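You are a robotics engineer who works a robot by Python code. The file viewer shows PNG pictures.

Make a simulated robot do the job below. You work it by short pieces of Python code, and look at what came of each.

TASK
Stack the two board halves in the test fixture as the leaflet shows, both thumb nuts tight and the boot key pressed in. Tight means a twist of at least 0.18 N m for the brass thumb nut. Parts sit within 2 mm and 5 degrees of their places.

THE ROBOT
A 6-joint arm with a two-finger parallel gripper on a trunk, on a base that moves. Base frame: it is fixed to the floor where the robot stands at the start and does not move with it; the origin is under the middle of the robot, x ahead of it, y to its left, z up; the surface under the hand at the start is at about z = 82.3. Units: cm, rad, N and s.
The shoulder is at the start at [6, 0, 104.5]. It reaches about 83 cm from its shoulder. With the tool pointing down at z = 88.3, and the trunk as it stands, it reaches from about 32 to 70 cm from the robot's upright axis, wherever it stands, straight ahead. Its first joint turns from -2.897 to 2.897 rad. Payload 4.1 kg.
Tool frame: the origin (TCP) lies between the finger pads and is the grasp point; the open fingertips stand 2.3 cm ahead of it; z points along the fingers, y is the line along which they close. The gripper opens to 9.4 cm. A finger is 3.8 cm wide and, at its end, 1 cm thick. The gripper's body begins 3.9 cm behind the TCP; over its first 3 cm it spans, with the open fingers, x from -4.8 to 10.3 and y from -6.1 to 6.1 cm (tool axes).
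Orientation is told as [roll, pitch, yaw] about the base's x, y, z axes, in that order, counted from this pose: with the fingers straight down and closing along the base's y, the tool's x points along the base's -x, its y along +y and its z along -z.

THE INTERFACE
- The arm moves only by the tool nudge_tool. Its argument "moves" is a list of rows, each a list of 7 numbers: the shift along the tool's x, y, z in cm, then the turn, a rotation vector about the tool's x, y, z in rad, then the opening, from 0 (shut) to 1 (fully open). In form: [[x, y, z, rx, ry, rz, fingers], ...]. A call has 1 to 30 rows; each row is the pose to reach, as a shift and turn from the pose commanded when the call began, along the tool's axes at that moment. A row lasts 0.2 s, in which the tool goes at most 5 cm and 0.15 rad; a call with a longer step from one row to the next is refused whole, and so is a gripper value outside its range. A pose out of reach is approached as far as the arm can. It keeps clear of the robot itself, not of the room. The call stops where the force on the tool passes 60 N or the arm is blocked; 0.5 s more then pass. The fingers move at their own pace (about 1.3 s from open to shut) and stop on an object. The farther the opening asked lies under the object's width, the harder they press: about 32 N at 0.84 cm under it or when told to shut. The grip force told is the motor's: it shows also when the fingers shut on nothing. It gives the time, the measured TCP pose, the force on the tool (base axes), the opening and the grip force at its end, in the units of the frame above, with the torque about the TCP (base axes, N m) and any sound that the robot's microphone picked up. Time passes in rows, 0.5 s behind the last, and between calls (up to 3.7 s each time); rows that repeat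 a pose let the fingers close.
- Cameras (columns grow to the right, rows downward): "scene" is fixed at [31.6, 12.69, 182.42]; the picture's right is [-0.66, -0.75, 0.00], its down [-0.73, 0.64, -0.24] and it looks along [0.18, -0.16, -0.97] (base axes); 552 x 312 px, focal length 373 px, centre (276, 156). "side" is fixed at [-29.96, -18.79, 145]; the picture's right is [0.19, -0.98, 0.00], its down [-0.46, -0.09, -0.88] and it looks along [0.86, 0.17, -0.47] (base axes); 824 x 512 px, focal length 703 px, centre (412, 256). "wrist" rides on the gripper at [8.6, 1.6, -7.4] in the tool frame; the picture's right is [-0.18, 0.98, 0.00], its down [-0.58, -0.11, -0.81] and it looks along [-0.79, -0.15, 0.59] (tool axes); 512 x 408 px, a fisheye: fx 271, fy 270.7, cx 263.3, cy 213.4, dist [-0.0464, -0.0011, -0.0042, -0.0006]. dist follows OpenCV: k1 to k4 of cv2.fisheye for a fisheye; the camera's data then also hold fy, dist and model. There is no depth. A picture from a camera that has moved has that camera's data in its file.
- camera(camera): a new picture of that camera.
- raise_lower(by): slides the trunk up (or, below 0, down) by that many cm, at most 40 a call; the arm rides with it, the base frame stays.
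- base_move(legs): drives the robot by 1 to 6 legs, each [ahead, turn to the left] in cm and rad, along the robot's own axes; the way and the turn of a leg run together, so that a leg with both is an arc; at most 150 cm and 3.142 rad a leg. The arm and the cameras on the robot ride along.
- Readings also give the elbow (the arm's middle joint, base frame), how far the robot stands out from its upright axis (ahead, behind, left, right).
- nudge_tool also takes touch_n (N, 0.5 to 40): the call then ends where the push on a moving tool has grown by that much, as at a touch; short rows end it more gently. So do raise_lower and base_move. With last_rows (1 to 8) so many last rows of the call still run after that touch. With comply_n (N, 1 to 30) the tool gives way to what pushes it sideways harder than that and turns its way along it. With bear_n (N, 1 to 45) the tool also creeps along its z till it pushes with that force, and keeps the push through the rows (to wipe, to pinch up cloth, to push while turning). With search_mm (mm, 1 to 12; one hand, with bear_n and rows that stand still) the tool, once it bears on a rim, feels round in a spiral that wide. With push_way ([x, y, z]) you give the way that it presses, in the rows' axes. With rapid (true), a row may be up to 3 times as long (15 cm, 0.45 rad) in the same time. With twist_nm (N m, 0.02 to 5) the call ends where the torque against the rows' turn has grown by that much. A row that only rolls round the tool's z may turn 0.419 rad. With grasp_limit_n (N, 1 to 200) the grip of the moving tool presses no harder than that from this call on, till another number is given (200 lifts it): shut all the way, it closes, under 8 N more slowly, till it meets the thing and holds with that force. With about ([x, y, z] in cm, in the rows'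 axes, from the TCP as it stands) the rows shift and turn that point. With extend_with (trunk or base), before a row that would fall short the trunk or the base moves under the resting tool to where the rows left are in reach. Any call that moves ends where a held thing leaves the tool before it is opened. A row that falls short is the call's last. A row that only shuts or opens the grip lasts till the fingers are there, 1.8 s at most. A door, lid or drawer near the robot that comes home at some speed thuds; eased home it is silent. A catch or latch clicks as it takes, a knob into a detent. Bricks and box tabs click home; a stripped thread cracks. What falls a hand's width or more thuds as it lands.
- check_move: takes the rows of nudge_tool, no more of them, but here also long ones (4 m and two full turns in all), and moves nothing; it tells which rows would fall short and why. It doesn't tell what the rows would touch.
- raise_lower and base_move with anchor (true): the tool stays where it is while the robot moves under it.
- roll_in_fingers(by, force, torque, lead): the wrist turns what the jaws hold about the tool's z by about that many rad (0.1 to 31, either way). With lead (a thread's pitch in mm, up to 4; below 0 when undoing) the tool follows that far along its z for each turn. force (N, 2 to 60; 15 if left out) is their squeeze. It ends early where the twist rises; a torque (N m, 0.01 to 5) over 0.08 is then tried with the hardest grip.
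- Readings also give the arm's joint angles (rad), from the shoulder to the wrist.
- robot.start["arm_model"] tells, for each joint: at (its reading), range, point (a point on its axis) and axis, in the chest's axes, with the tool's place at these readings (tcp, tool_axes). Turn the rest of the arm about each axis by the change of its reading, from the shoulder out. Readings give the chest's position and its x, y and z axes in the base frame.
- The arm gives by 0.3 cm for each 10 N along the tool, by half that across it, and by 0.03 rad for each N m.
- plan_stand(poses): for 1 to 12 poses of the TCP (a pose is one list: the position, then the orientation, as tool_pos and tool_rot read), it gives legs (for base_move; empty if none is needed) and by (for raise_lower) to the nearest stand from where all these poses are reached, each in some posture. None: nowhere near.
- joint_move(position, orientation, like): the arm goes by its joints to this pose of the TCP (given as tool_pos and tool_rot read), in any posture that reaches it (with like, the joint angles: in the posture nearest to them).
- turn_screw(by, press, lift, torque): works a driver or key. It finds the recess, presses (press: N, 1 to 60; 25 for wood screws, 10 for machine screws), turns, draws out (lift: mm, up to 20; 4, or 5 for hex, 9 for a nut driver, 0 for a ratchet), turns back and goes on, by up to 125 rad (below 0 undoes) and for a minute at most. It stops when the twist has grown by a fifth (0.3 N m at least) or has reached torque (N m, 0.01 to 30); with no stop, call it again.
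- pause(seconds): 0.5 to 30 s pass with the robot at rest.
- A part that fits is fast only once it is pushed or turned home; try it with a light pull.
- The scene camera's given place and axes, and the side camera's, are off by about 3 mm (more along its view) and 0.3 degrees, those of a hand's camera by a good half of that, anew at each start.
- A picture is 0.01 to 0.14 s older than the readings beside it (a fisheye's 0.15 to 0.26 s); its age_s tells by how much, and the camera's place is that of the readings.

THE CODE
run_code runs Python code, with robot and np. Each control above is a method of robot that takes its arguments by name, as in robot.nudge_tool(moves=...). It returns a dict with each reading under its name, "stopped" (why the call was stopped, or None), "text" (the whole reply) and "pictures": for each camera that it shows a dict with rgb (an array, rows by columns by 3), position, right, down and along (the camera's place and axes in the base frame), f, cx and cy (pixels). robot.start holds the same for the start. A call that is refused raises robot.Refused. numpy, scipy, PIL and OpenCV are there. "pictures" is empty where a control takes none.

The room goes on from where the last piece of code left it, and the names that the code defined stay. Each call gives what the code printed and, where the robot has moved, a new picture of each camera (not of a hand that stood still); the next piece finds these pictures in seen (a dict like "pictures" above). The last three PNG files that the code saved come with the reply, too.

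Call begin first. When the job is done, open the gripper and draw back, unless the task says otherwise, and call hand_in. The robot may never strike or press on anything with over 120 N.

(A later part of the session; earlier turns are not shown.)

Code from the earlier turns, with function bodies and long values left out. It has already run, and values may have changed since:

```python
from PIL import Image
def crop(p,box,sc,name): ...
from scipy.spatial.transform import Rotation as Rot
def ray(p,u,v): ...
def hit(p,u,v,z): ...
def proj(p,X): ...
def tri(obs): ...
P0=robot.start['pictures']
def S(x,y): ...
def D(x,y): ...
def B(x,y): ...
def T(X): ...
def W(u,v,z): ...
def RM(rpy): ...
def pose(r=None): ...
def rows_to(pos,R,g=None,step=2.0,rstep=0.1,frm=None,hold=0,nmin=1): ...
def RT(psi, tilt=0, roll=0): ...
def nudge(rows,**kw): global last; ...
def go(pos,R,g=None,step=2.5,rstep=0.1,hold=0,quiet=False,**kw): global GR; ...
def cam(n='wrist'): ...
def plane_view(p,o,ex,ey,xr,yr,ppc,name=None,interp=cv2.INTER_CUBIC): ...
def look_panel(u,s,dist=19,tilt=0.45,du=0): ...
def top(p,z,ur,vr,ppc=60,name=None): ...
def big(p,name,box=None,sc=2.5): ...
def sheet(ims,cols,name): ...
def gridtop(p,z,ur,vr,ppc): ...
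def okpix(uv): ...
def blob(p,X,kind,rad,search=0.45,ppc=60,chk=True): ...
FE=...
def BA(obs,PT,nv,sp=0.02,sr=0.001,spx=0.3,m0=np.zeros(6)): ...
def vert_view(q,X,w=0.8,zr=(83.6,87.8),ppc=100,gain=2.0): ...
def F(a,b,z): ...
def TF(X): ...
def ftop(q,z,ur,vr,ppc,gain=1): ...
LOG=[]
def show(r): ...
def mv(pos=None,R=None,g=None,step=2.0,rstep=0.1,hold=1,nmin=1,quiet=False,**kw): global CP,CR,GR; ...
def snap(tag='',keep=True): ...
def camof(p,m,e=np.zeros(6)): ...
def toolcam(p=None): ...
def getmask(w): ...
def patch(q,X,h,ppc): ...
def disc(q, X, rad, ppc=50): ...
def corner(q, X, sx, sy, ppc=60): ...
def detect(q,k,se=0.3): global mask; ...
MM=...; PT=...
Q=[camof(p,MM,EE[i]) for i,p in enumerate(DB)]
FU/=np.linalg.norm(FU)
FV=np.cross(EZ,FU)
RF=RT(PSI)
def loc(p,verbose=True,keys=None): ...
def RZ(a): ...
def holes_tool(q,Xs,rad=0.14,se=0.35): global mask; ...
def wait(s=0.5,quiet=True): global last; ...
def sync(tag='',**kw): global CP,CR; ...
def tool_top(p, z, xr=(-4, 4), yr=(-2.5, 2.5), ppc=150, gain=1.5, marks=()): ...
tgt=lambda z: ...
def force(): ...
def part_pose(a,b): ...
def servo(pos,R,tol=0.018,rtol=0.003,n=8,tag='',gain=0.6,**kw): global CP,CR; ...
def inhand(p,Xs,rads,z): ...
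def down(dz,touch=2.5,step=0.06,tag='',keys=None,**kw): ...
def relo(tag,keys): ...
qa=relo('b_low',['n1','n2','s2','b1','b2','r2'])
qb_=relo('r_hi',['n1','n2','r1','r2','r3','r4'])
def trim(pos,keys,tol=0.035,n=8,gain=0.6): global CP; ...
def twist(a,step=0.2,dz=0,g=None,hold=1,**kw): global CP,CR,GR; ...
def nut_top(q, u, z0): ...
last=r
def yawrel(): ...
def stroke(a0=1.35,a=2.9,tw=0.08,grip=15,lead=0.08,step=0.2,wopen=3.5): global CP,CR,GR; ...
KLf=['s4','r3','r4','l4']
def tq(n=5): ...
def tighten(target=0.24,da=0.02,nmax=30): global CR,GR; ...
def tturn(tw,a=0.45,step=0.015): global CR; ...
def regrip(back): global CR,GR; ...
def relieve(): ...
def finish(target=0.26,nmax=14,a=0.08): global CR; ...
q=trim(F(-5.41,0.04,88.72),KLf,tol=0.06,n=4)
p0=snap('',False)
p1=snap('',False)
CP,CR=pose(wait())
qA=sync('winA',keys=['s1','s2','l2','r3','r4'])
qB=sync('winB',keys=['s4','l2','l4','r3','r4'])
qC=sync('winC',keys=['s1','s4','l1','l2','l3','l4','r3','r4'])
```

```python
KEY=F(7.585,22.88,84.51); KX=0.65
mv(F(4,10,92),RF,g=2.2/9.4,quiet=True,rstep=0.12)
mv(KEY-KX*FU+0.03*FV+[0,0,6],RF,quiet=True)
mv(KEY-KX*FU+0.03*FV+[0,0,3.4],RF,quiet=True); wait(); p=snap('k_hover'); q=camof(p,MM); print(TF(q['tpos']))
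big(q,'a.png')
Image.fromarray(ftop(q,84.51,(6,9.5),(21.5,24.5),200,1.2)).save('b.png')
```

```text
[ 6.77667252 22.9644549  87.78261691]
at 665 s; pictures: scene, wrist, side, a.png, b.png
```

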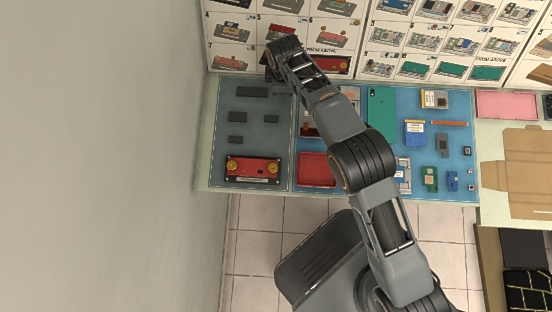

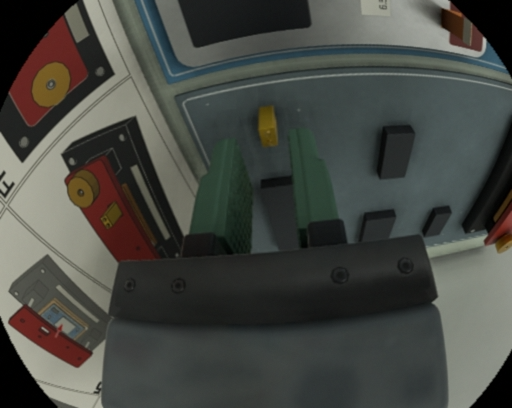

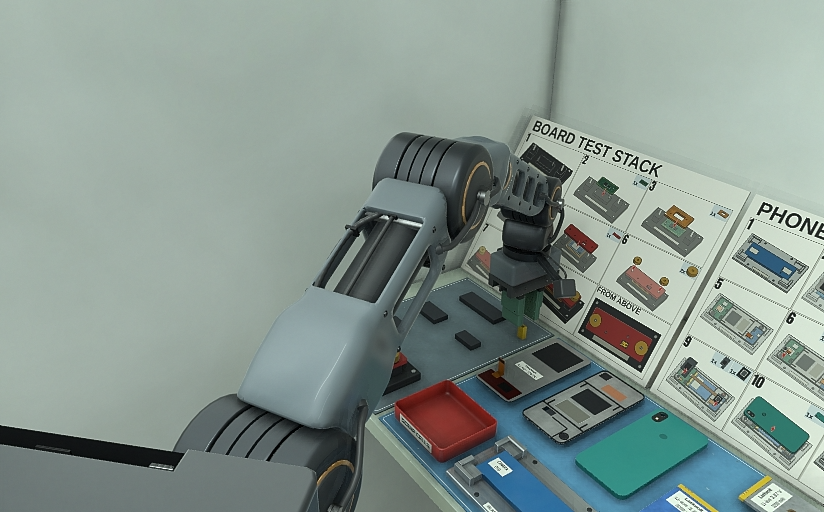

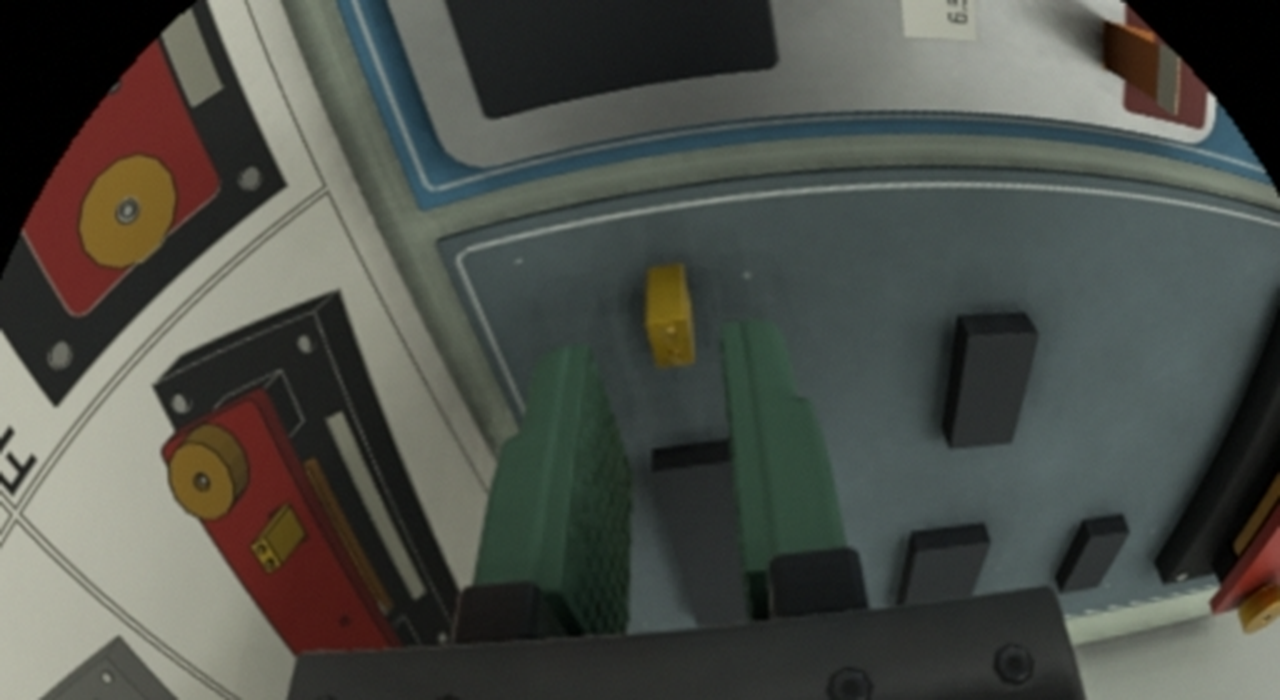

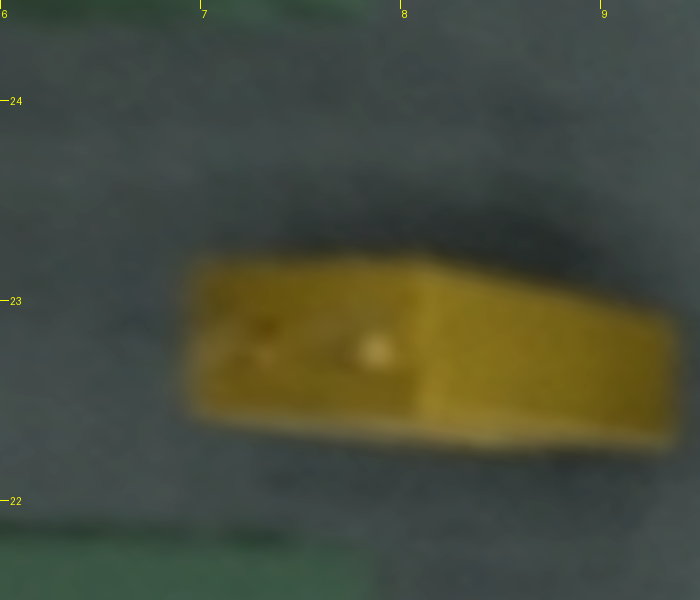

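```python
qs=[qa,qb_,Q[12],Q[15],Q[11]]
for k,(x,y) in dict(d1=(747,274),d2=(518,261)).items():
    X=hit(q,x/2.5-.5,y/2.5-.5,82.49); ob=[]
    for q_ in qs:
        mask=getmask(q_['w']); b=blob(q_,X,'bright',0.09,0.3)
        if b: ob.append((q_,*b[0]))
    Xt,e=tri(ob); print(k,TF(X).round(2),TF(Xt).round(3),e); PT[k]=Xt; FE[k]=(None,'bright',0.09)
KK=['d1','d2']
q=sync('k_h2',keys=KK)
mv(KEY-KX*FU+0.03*FV+[0,0,1.38],RF,step=0.3,touch_n=3); q=sync('k_low',keys=KK); big(q,'a.png',(190,60,350,220),5)
KT=q['Rt'].T@(KEY-q['tpos']); print(KT)
def keyview(p,z,ppc=220): 
    im=tool_top(p,z,xr=(-0.6,3.2),yr=(-1,1),ppc=ppc,gain=1.6); return im
Image.fromarray(keyview(q,KT[2])).save('b.png')
```

```text
d1 [ 7.68 21.05 82.49] [ 7.596 21.109 82.369] [array([-0.2,  0.1]), array([ 0.1, -0. ]), array([-0.1,  0.1]), array([-0., -0.]), array([ 0.1, -0.1])]
d2 [ 9.02 25.87 82.49] [ 8.974 25.938 82.372] [array([-0.2,  0.1]), array([ 0., -0.]), array([-0.2,  0.1]), array([-0. , -0.3]), array([0. , 0.1])]
 loc [ 6.779 23.026 87.762] rot [-0.007  -0.0014  0.003 ] sd [0.018 0.013 0.031] res {'d1': 0.06, 'd2': 0.03}
t 667.3 F-frame [ 6.88 22.84 85.82] rot [-0.002, 0.002, 0.796] F [0.4, 0.5, 0.1] M [0.0, 0.01, 0.0] w 2.22 gf 0.1 []
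 loc [ 6.873 22.956 85.873] rot [ 0.0021 -0.0016  0.0036] sd [0.018 0.012 0.026] res {'d1': 0.19, 'd2': 0.21}
[0.70983077 0.08146777 1.36432428]
at 668 s; pictures: scene, wrist, side, a.png, b.png
```

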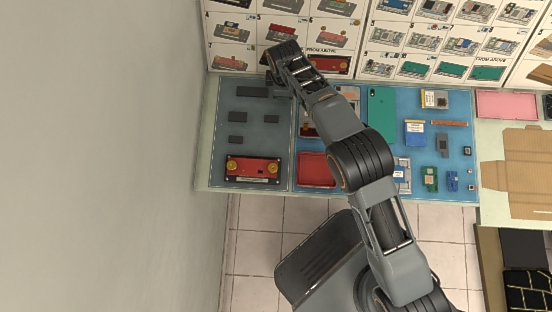

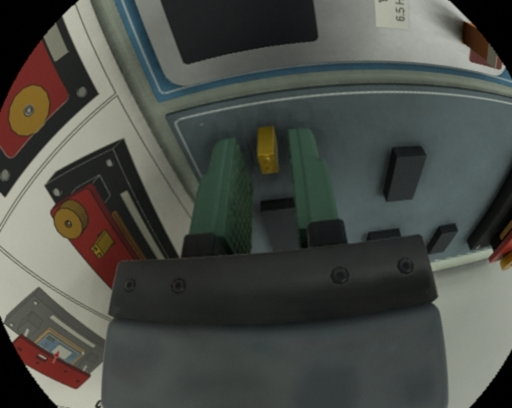

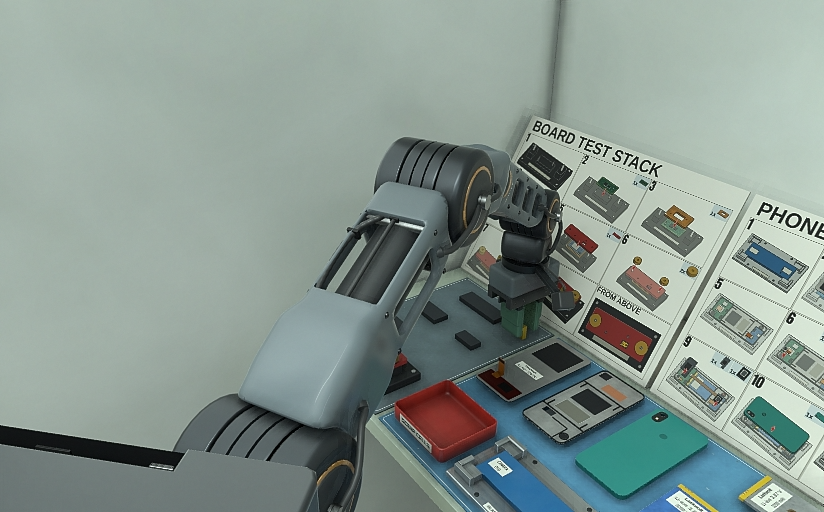

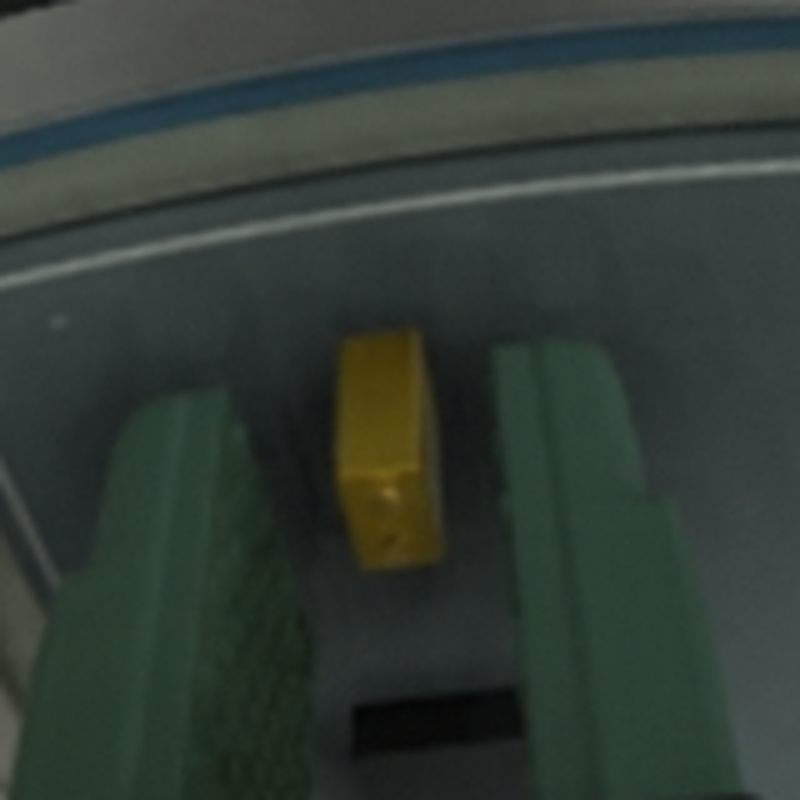

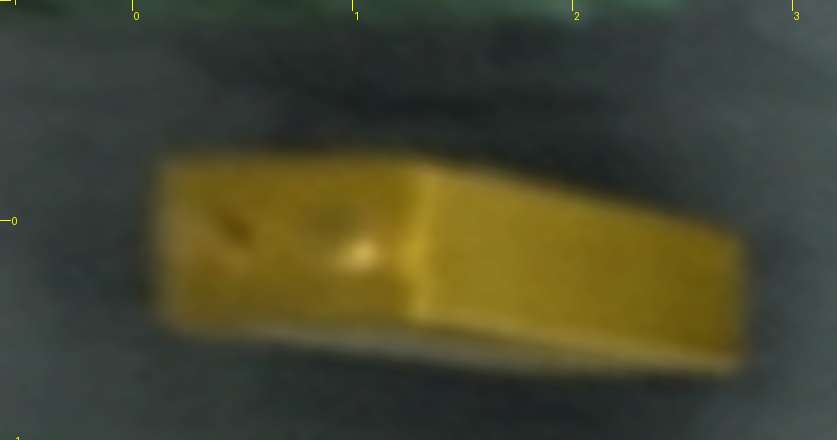

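```python
mv(CP-0.05*FV,quiet=True); qk0=sync('k_low2',keys=KK); print(qk0['Rt'].T@(KEY-qk0['tpos']))
mv(g=0,hold=4,grasp_limit_n=7)
mv(g=0,hold=2,grasp_limit_n=200)
wait(); pk1=snap('k_grip'); print(force())
mv(CP+[0,0,1.5],step=0.3,quiet=True); print(force(),last['grip_width']); pk2=snap('k_lift')
KZ=(qk0['Rt'].T@(KEY-qk0['tpos']))[2]
sheet([keyview(p,KZ) for p in(qk0,pk1,pk2)],1,'b.png'); big(pk2,'a.png',(190,60,350,220),5)
```

```text
loc [ 6.88  22.952 85.886] rot [ 0.0022 -0.0015  0.0036] sd [0.018 0.012 0.026] res {'d1': 0.2, 'd2': 0.23}
[0.70232691 0.07785179 1.37675856]
t 671.3 F-frame [ 6.95 22.84 85.77] rot [-0.002, -0.003, 0.794] F [0.2, 0.8, 0.8] M [0.04, 0.0, -0.03] w 0.71 gf 20.4 ['mean force: [0.06, -0.07, 0.03]']
t 672.0 F-frame [ 6.95 22.84 85.77] rot [-0.002, -0.003, 0.794] F [-0.5, -0.7, 0.0] M [0.0, 0.02, -0.02] w 0.71 gf 20.2 ['mean force: [0.06, -0.1, -0.12]']
[ 0.2  -0.12  0.12]
[ 0.09  0.01 -0.21] 0.71
at 676 s; pictures: scene, wrist, side, b.png, a.png
```

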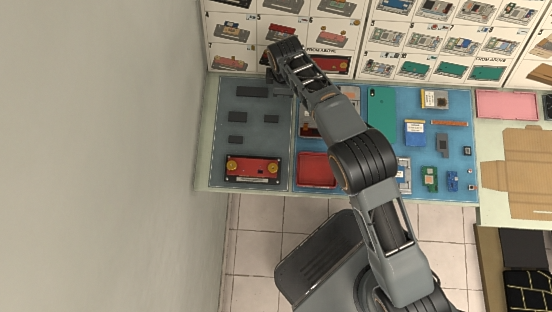

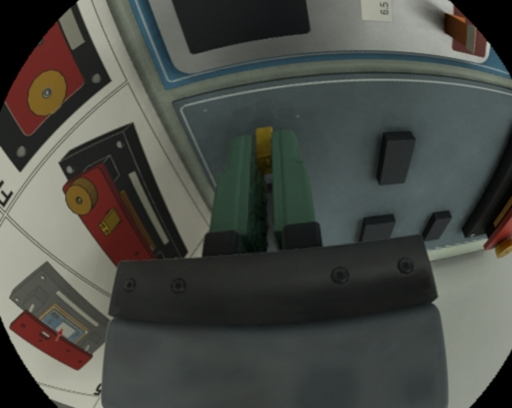

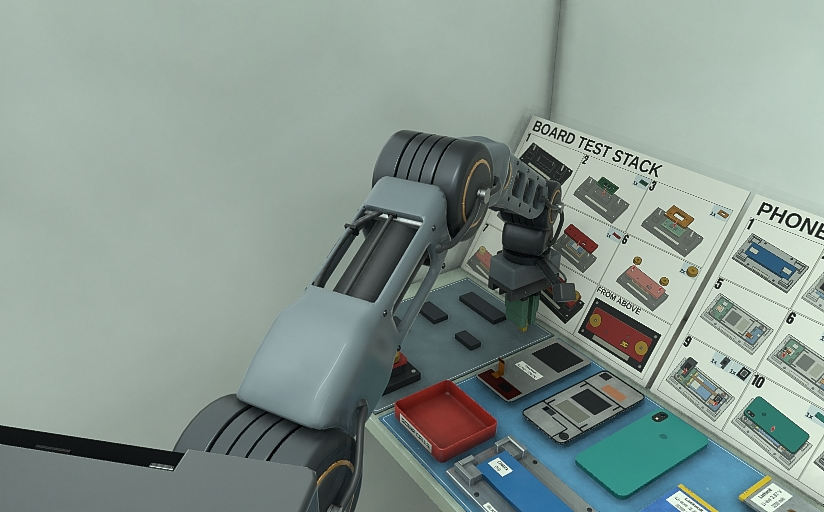

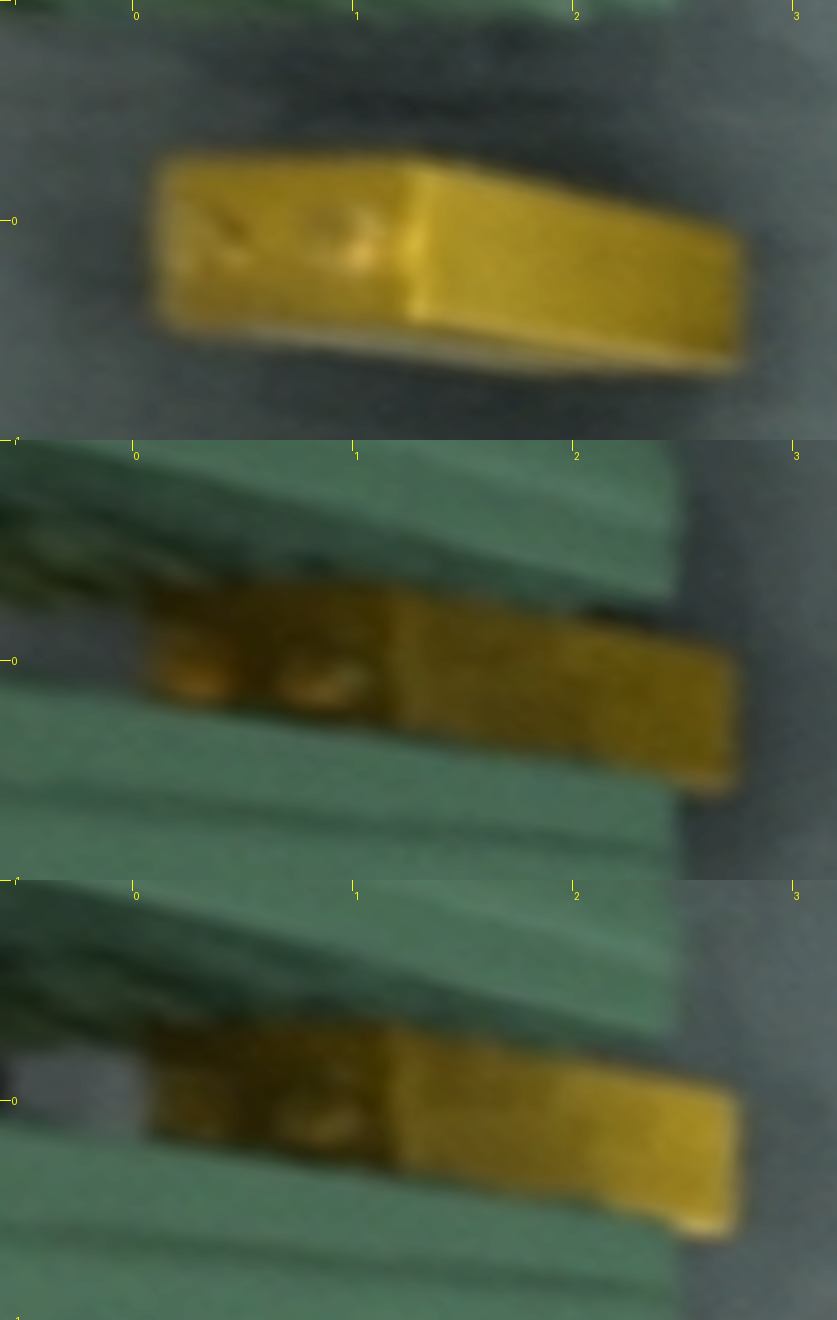

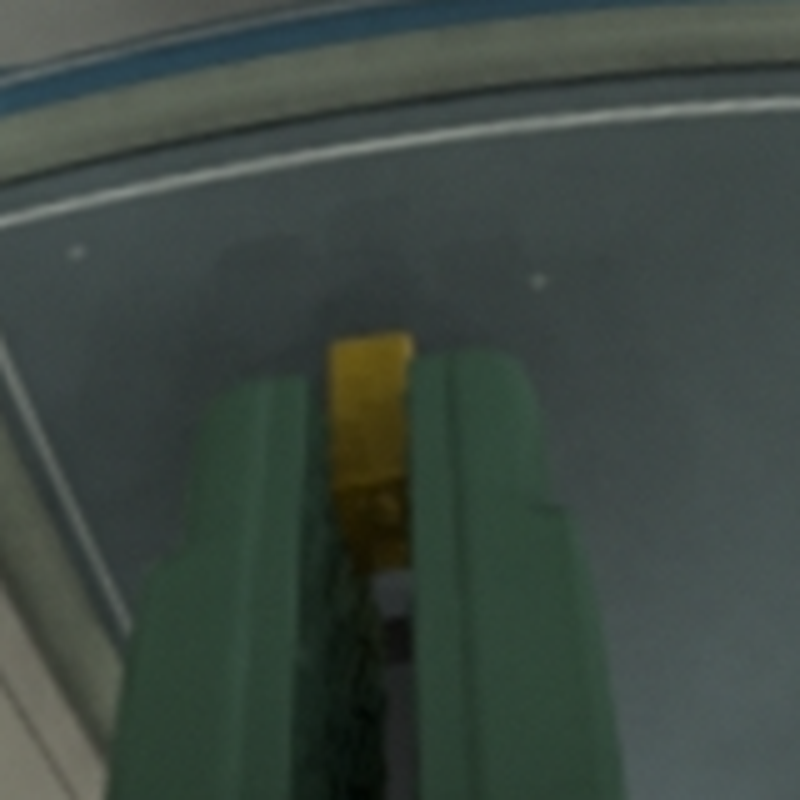

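```python
mv(CP+[0,-0,4.6],quiet=True)
mv(F(1.49,-0.975,92),RF,quiet=True)
KW=['s1','s2','l2']
mv(F(1.49,-0.975,90.5),RF,quiet=True); q=sync('k_over',keys=KW)
mv(F(1.49,-0.975,89.8),RF,step=0.3,quiet=True)
q=trim(F(1.49,-0.975,89.8),KW,tol=0.04); loc(snap('k_al'),keys=KW)
big(q,'a.png',(190,20,350,220),5); Image.fromarray(keyview(q,KZ)).save('b.png')
```

```text
loc [ 1.396 -1.166 90.549] rot [ 0.005   0.0034 -0.0056] sd [0.011 0.01  0.025] res {'s1': 0.06, 's2': 0.03, 'l2': 0.09}
 err [ 0.067  0.05  -0.062]
 err [ 0.065  0.047 -0.055]
 err [-0.036  0.041 -0.052]
 err [-0.032  0.037 -0.065]
 err [ 0.08  -0.054 -0.047]
 err [-0.05  -0.063 -0.088]
 err [ 0.062  0.033 -0.069]
 err [-0.044  0.029 -0.094]
 loc [ 1.447 -0.946 89.707] rot [-0.0052  0.0023  0.004 ] sd [0.011 0.009 0.023] res {'s1': 0.1, 's2': 0.06, 'l2': 0.11}
at 689 s; pictures: scene, wrist, side, a.png, b.png
```

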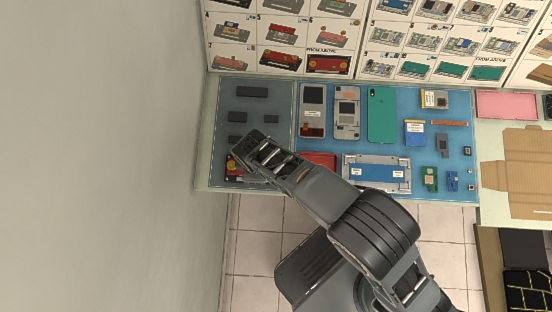

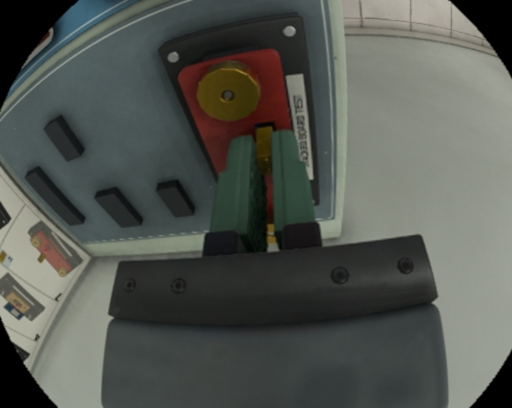

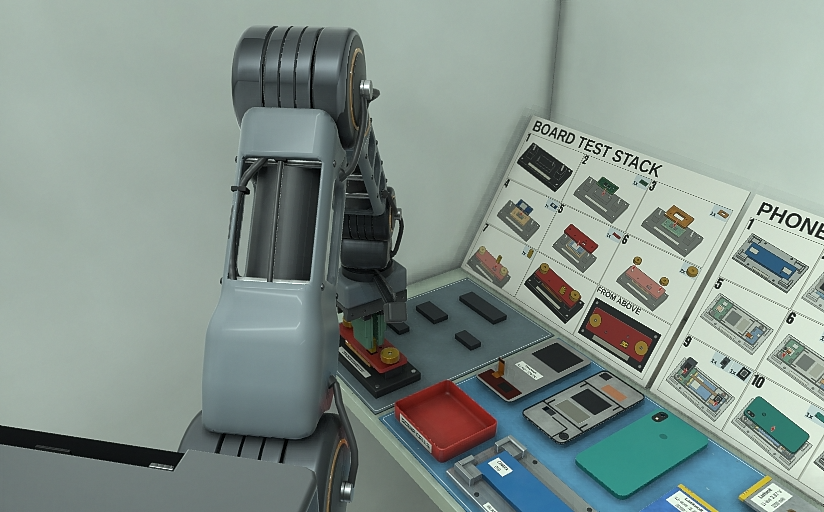

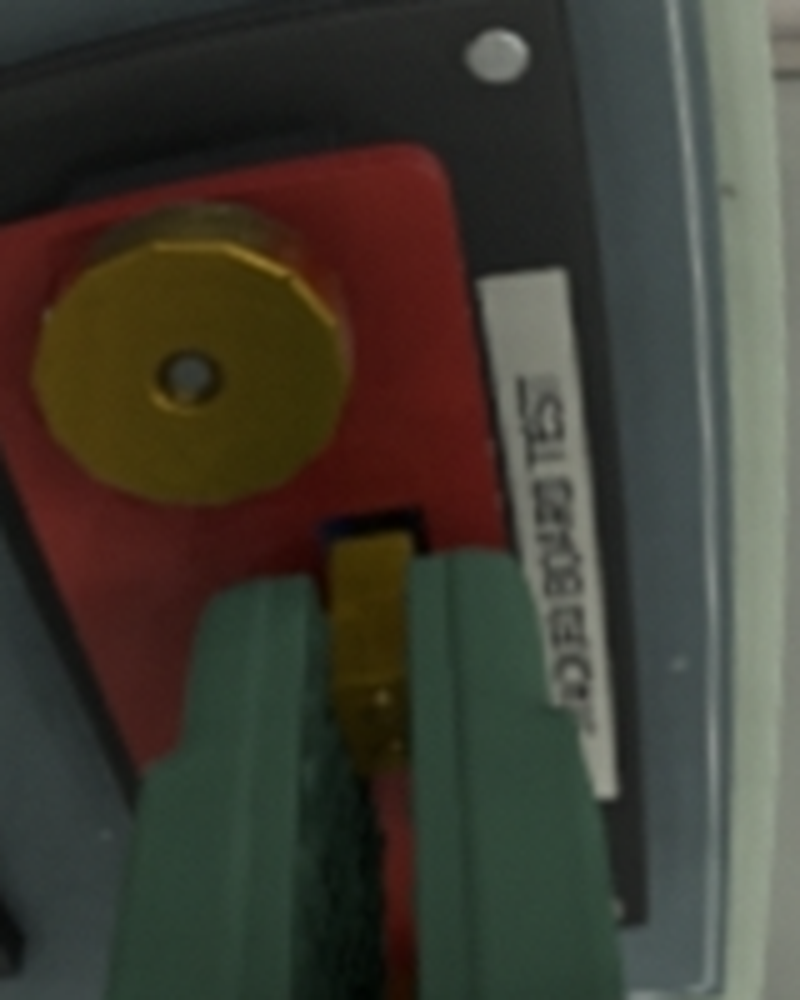

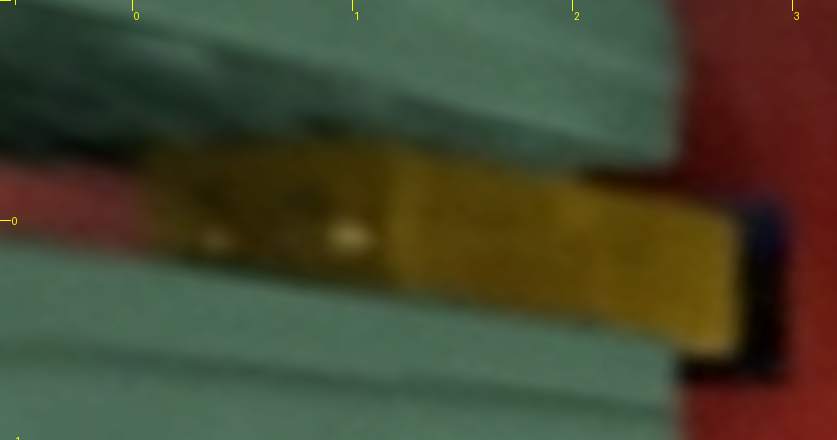

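```python
CP=q['tpos'].copy(); CR=q['Rt'].copy()
mv(CP+0.02*FU-0.01*FV-[0,0,0.08],quiet=True)
q=down(1.1,touch=2.0,step=0.04,keys=KW); big(q,'a.png',(190,20,350,220),5); Image.fromarray(keyview(q,KZ)).save('b.png')
print(LOG[-1][2]['text'])
```

```text
stop: stopped in row 23: the force o F [-0.24  0.47  0.66] M [-0.02, -0.05, -0.01] w 0.7 ['heard: snap']
 loc [ 1.509 -0.969 88.893] rot [-0.0051  0.0031  0.0039] sd [0.01  0.009 0.022] res {'s1': 0.09, 's2': 0.04, 'l2': 0.1}
time: 694.9
tool_pos: [49.42, 3.5, 88.97]
tool_rot: [0.006, -0.002, 0.797]
wrist_force: [-0.3, 0.1, 0.6]
ft_torque: [0.02, -0.02, -0.03]
grip_width: 0.7
gripper_force: 20.5
joint angles: [-0.079, 0.524, 0.0, 1.904, 0.009, 0.714, -0.724]
elbow: [24.85, 1.35, 129.81]
joints allow a turn about the tool's z of: [3.665, -2.269]
trunk travel left (down, up): [-47.5, 11.5]
robot x, y, heading: [-0.16, 0.01, 0.001]
stands out: [54.7, 26.4, 27.1, 26.8]
chest position: [-0.07, -0.1, 104.35]
chest axes: [[1.0, 0.0, 0.0], [0.0, 1.0, 0.0], [0.0, 0.0, 1.0]]
heard: snap
stopped in row 23: the force on the tool changed by as much as was asked; the commanded pose now lies on the row's line, as far along as the tool got
at 696 s; pictures: scene, wrist, side, a.png, b.png
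```

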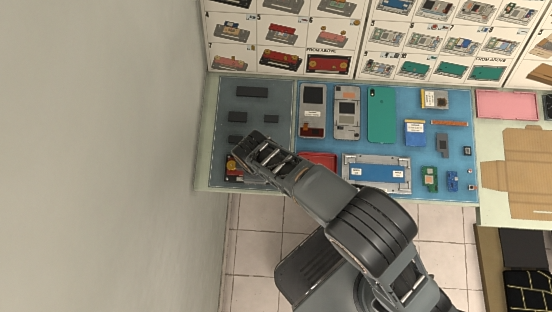

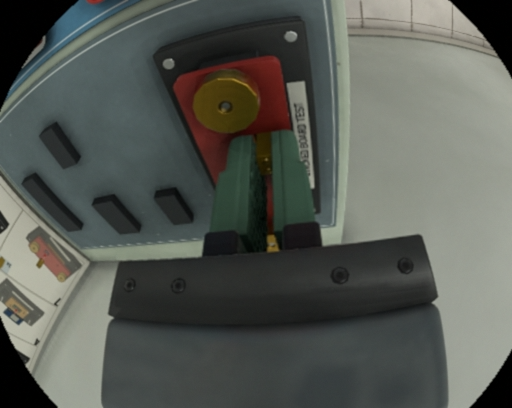

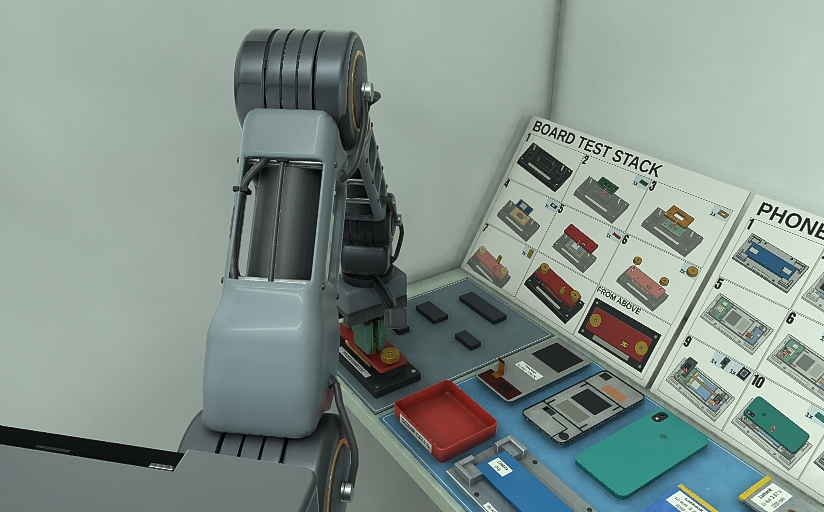

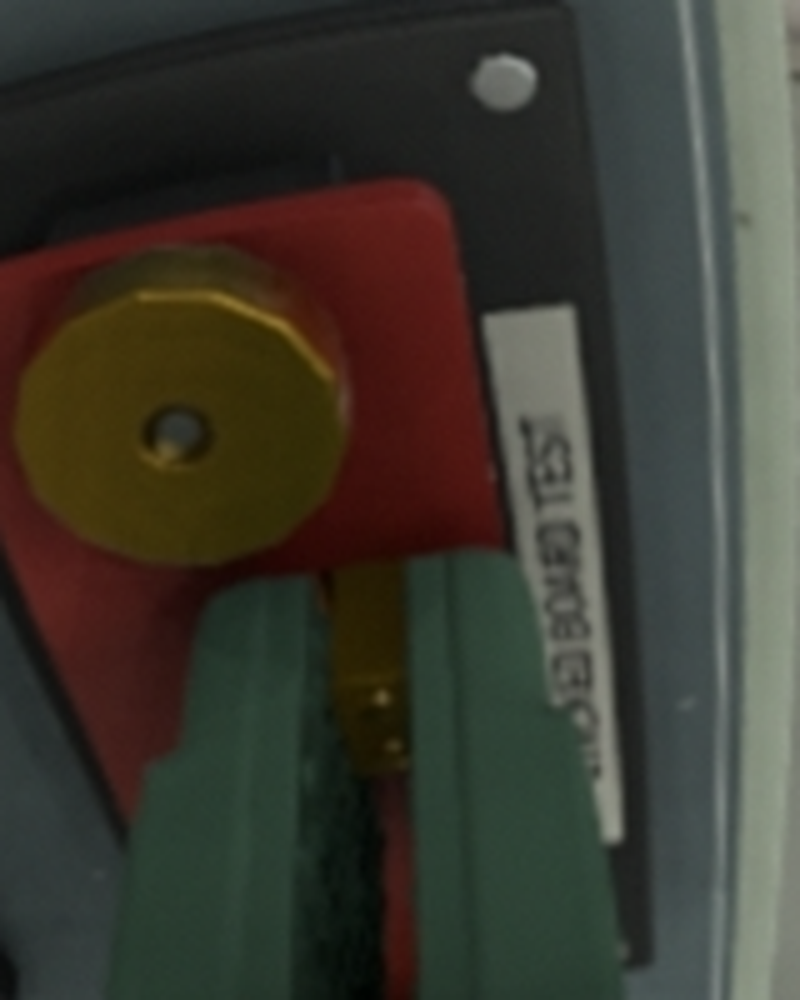

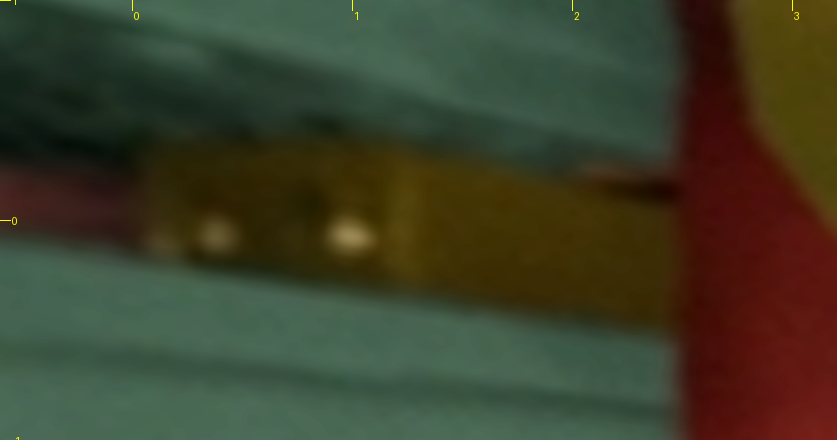

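```python
def stepz(dz):
    r=mv(CP+[0,0,dz],quiet=True); f=force(); q=loc(snap('',False),keys=KW,verbose=False)
    print('dz',dz,'F',f,'z %.3f'%q['tpos'][2],[l for l in (r['text']+'\n'+last['text']).split('\n') if 'heard' in l]); return f
tot=0
for i in range(6):
    f=stepz(-0.06); tot+=0.06
    if f[2]>7: break
f=stepz(tot*0.7)
for i in range(8):
    f=stepz(0.04)
    if f[2]<-1.2: break
```

```text
dz -0.06 F [ 0.2 -0.2  2.5] z 88.885 []
dz -0.06 F [ 0.25 -0.18  2.75] z 88.890 []
dz -0.06 F [0.62 0.11 5.5 ] z 88.884 []
dz -0.06 F [ 0.25 -0.17  5.26] z 88.879 []
dz -0.06 F [ 0.56 -0.31  7.5 ] z 88.873 []
dz 0.21 F [0.31 0.16 2.95] z 88.882 []
dz 0.04 F [0.01 0.04 0.44] z 88.883 []
dz 0.04 F [ 0.3  -0.    0.19] z 88.890 []
dz 0.04 F [0.57 0.08 0.6 ] z 88.889 []
dz 0.04 F [ 0.16 -0.19 -1.39] z 88.911 []
at 709 s; pictures: scene, wrist, side
```

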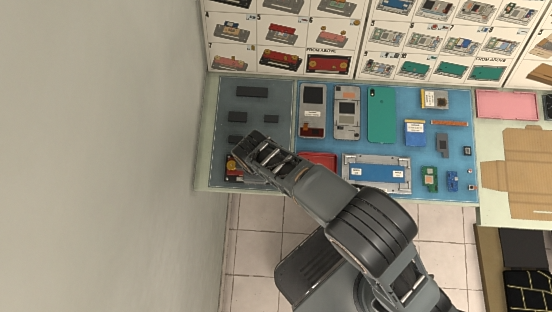

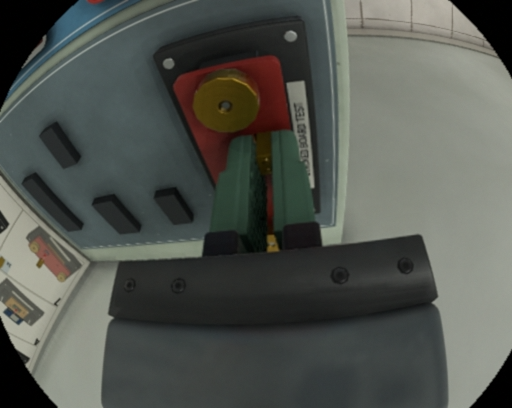

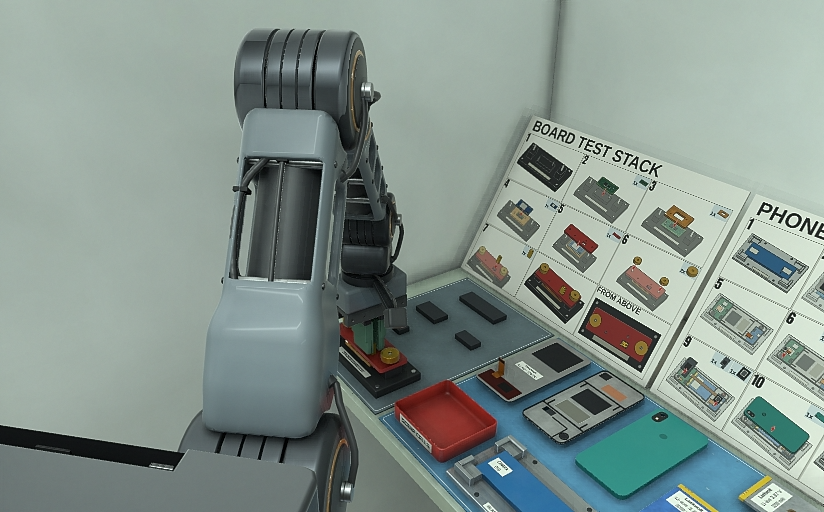

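```python
for i in range(6):
    f=stepz(-0.08)
    if f[2]>4.5: break
f=stepz(0.12)
r=mv(g=2.0/9.4,hold=2)
CP,CR=pose(wait())
mv(CP+[0,0,2.6],step=0.5)
mv(F(1.5,-0.8,91.6),RF,g=6/9.4,quiet=True); qA=sync('finA',keys=['s1','s2','l2','r3','r4']); big(qA,'a.png')
mv(F(0.5,1.5,92),RT(0),g=1,quiet=True,rstep=0.12); qC=sync('finC',keys=['s1','s4','l1','l2','l3','l4','r3']); big(qC,'b.png')
sheet([ftop(q,z,(-7.5,7.5),(-4,4),60,1.3) for z in(87.5,) for q in(qA,qC)],1,'c.png')
```

```text
dz -0.08 F [ 0.23  0.31 -0.09] z 88.909 []
dz -0.08 F [0.24 0.11 2.1 ] z 88.882 []
dz -0.08 F [0.27 0.2  3.02] z 88.882 []
dz -0.08 F [0.66 0.05 5.38] z 88.879 []
dz 0.12 F [0.15 0.23 2.82] z 88.883 []
t 716.2 F-frame [ 1.57 -1.07 88.8 ] rot [0.004, -0.003, 0.796] F [-0.5, -0.4, 0.0] M [-0.04, -0.01, 0.0] w 2.01 gf 0.0 ['mean force: [-0.19, 0.06, 1.19]']
t 718.3 F-frame [ 1.49 -0.99 91.4 ] rot [0.004, -0.003, 0.796] F [0.1, 0.2, 0.1] M [-0.04, 0.01, -0.02] w 2.01 gf 0.0 []
 loc [ 1.379 -0.683 91.611] rot [-0.0025 -0.0041 -0.0055] sd [0.011 0.01  0.019] res {'s1': 0.04, 's2': 0.08, 'l2': 0.16, 'r3': 0.29, 'r4': 0.25}
 loc [ 0.529  1.485 91.963] rot [-0.0026  0.0012 -1.5661] sd [0.01  0.01  0.014] res {'s1': 0.03, 's4': 0.17, 'l1': 0.12, 'l2': 0.05, 'l3': 0.24, 'l4': 0.08, 'r3': 0.19}
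at 724 s; pictures: scene, wrist, side, a.png, b.png, c.png
```

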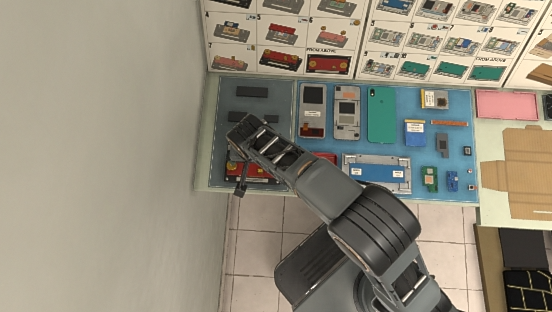

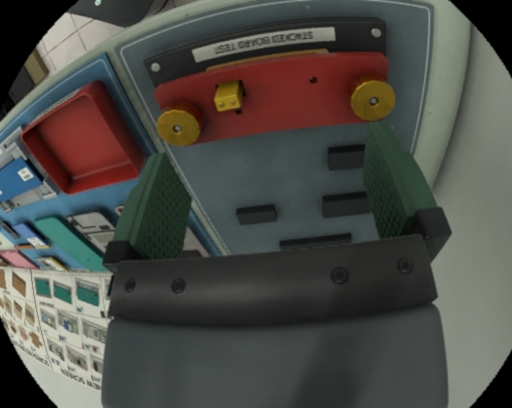

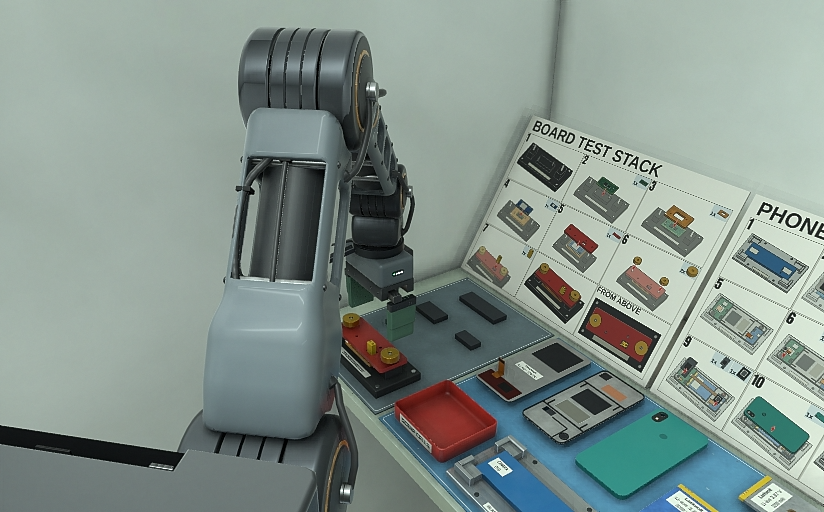

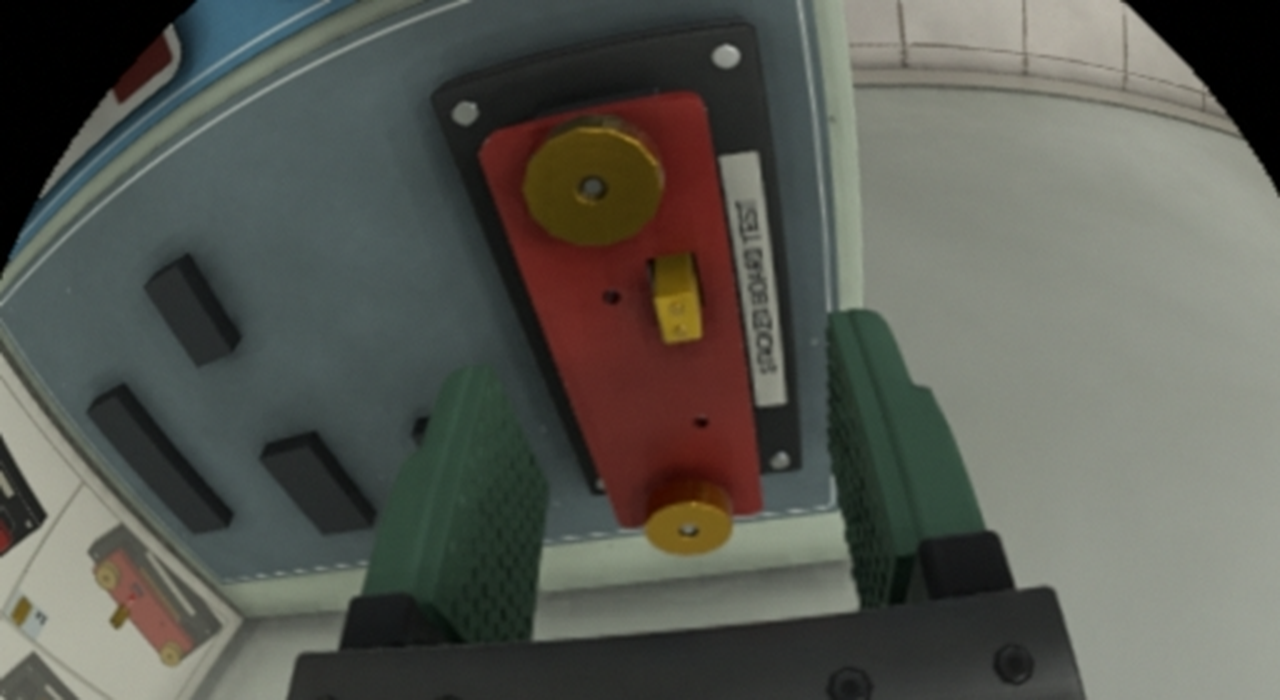

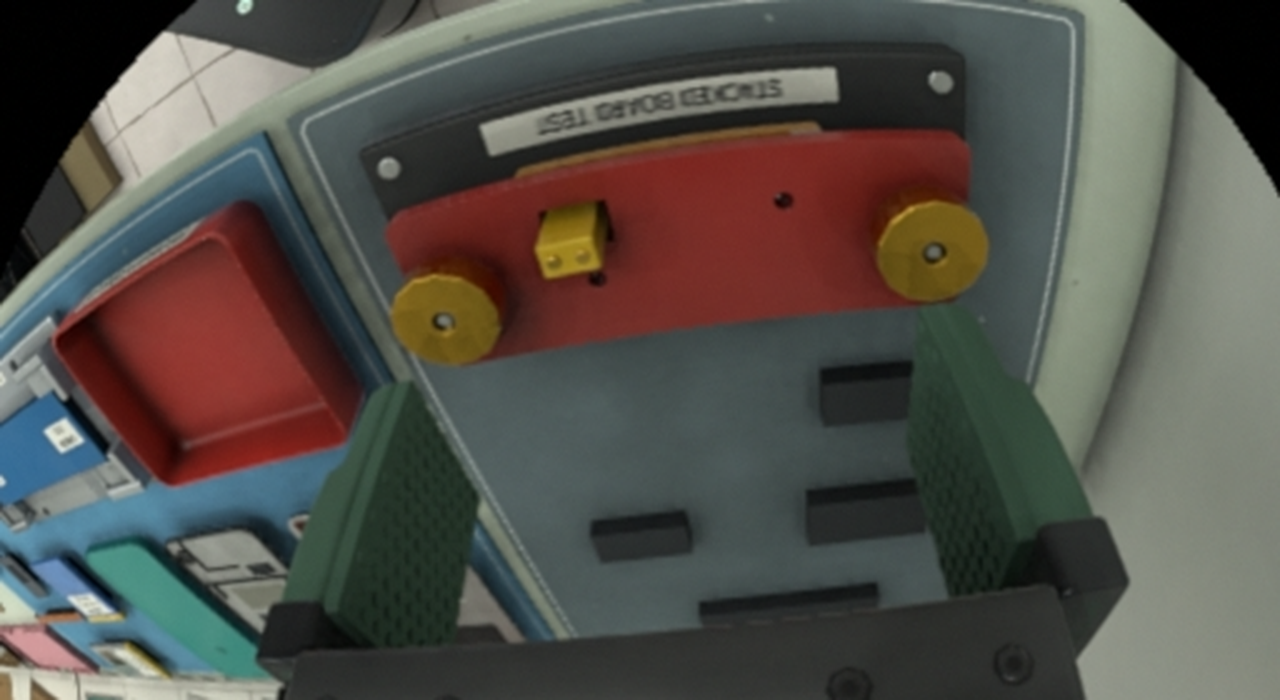

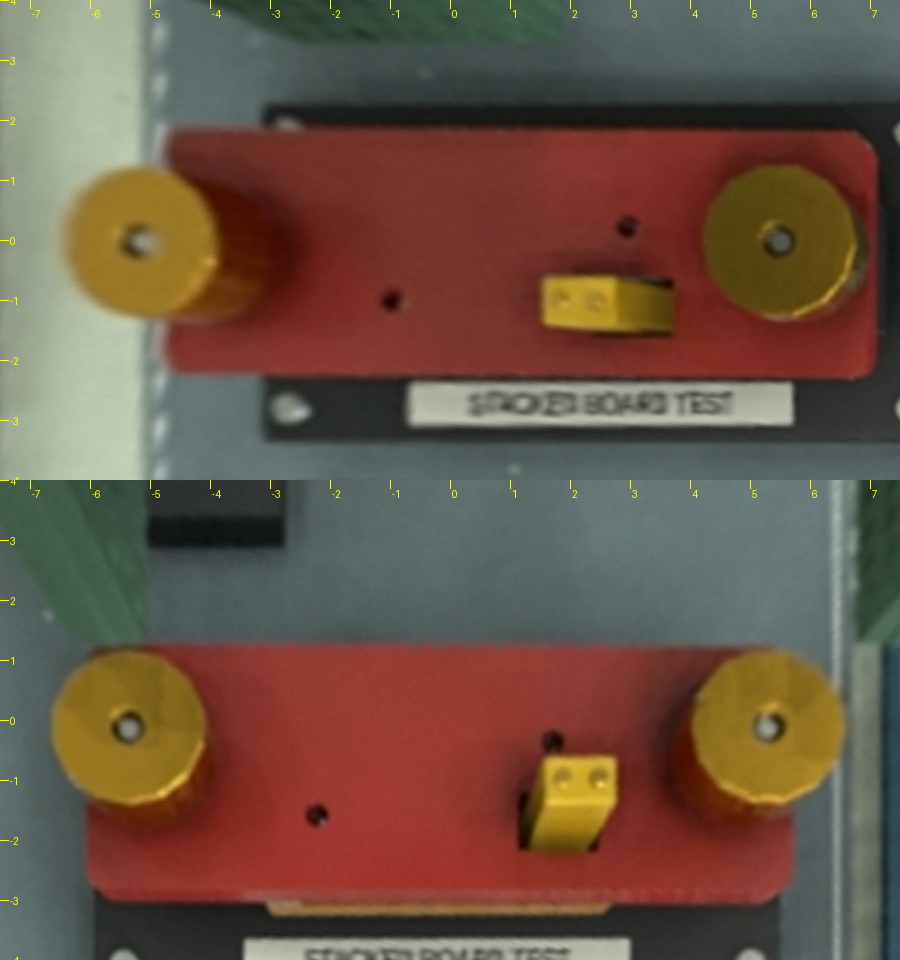

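```python
mv(F(3,2,104),RT(0.3),quiet=True)
mv(np.array([28.0,-30.7,110.6]),RM([0,0,0]),step=2.5,g=1)
wait(2.0,quiet=False)
a=cam('scene'); b=cam('side')
A=np.asarray(P0['scene']['rgb']).astype(np.uint8)[60:215,190:500]; Bn=np.asarray(a['rgb']).astype(np.uint8)[60:215,190:500]
Image.fromarray(np.vstack([A,Bn])).resize((1240,1240),Image.LANCZOS).save('a.png')
crop(b,(320,270,560,420),5,'b.png')
print([ (r['time'],l) for _,_,r in LOG for l in r['text'].split('\n') if 'heard' in l])
```

```text
t 729.3 F-frame [ 41.     7.61 110.58] rot [-0.003, -0.004, 0.0] F [-0.2, -0.1, 0.6] M [0.0, -0.04, 0.0] w 9.41 gf 0.0 []
t 731.3 F-frame [ 40.97   7.62 110.59] rot [-0.003, -0.004, -0.001] F [-0.6, -0.4, -0.6] M [0.01, 0.02, 0.01] w 9.41 gf 0.0 ['mean force: [-0.08, -0.27, -0.15]']
[(694.9, 'heard: snap')]
at 731 s; pictures: scene, wrist, side, a.png, b.png
```

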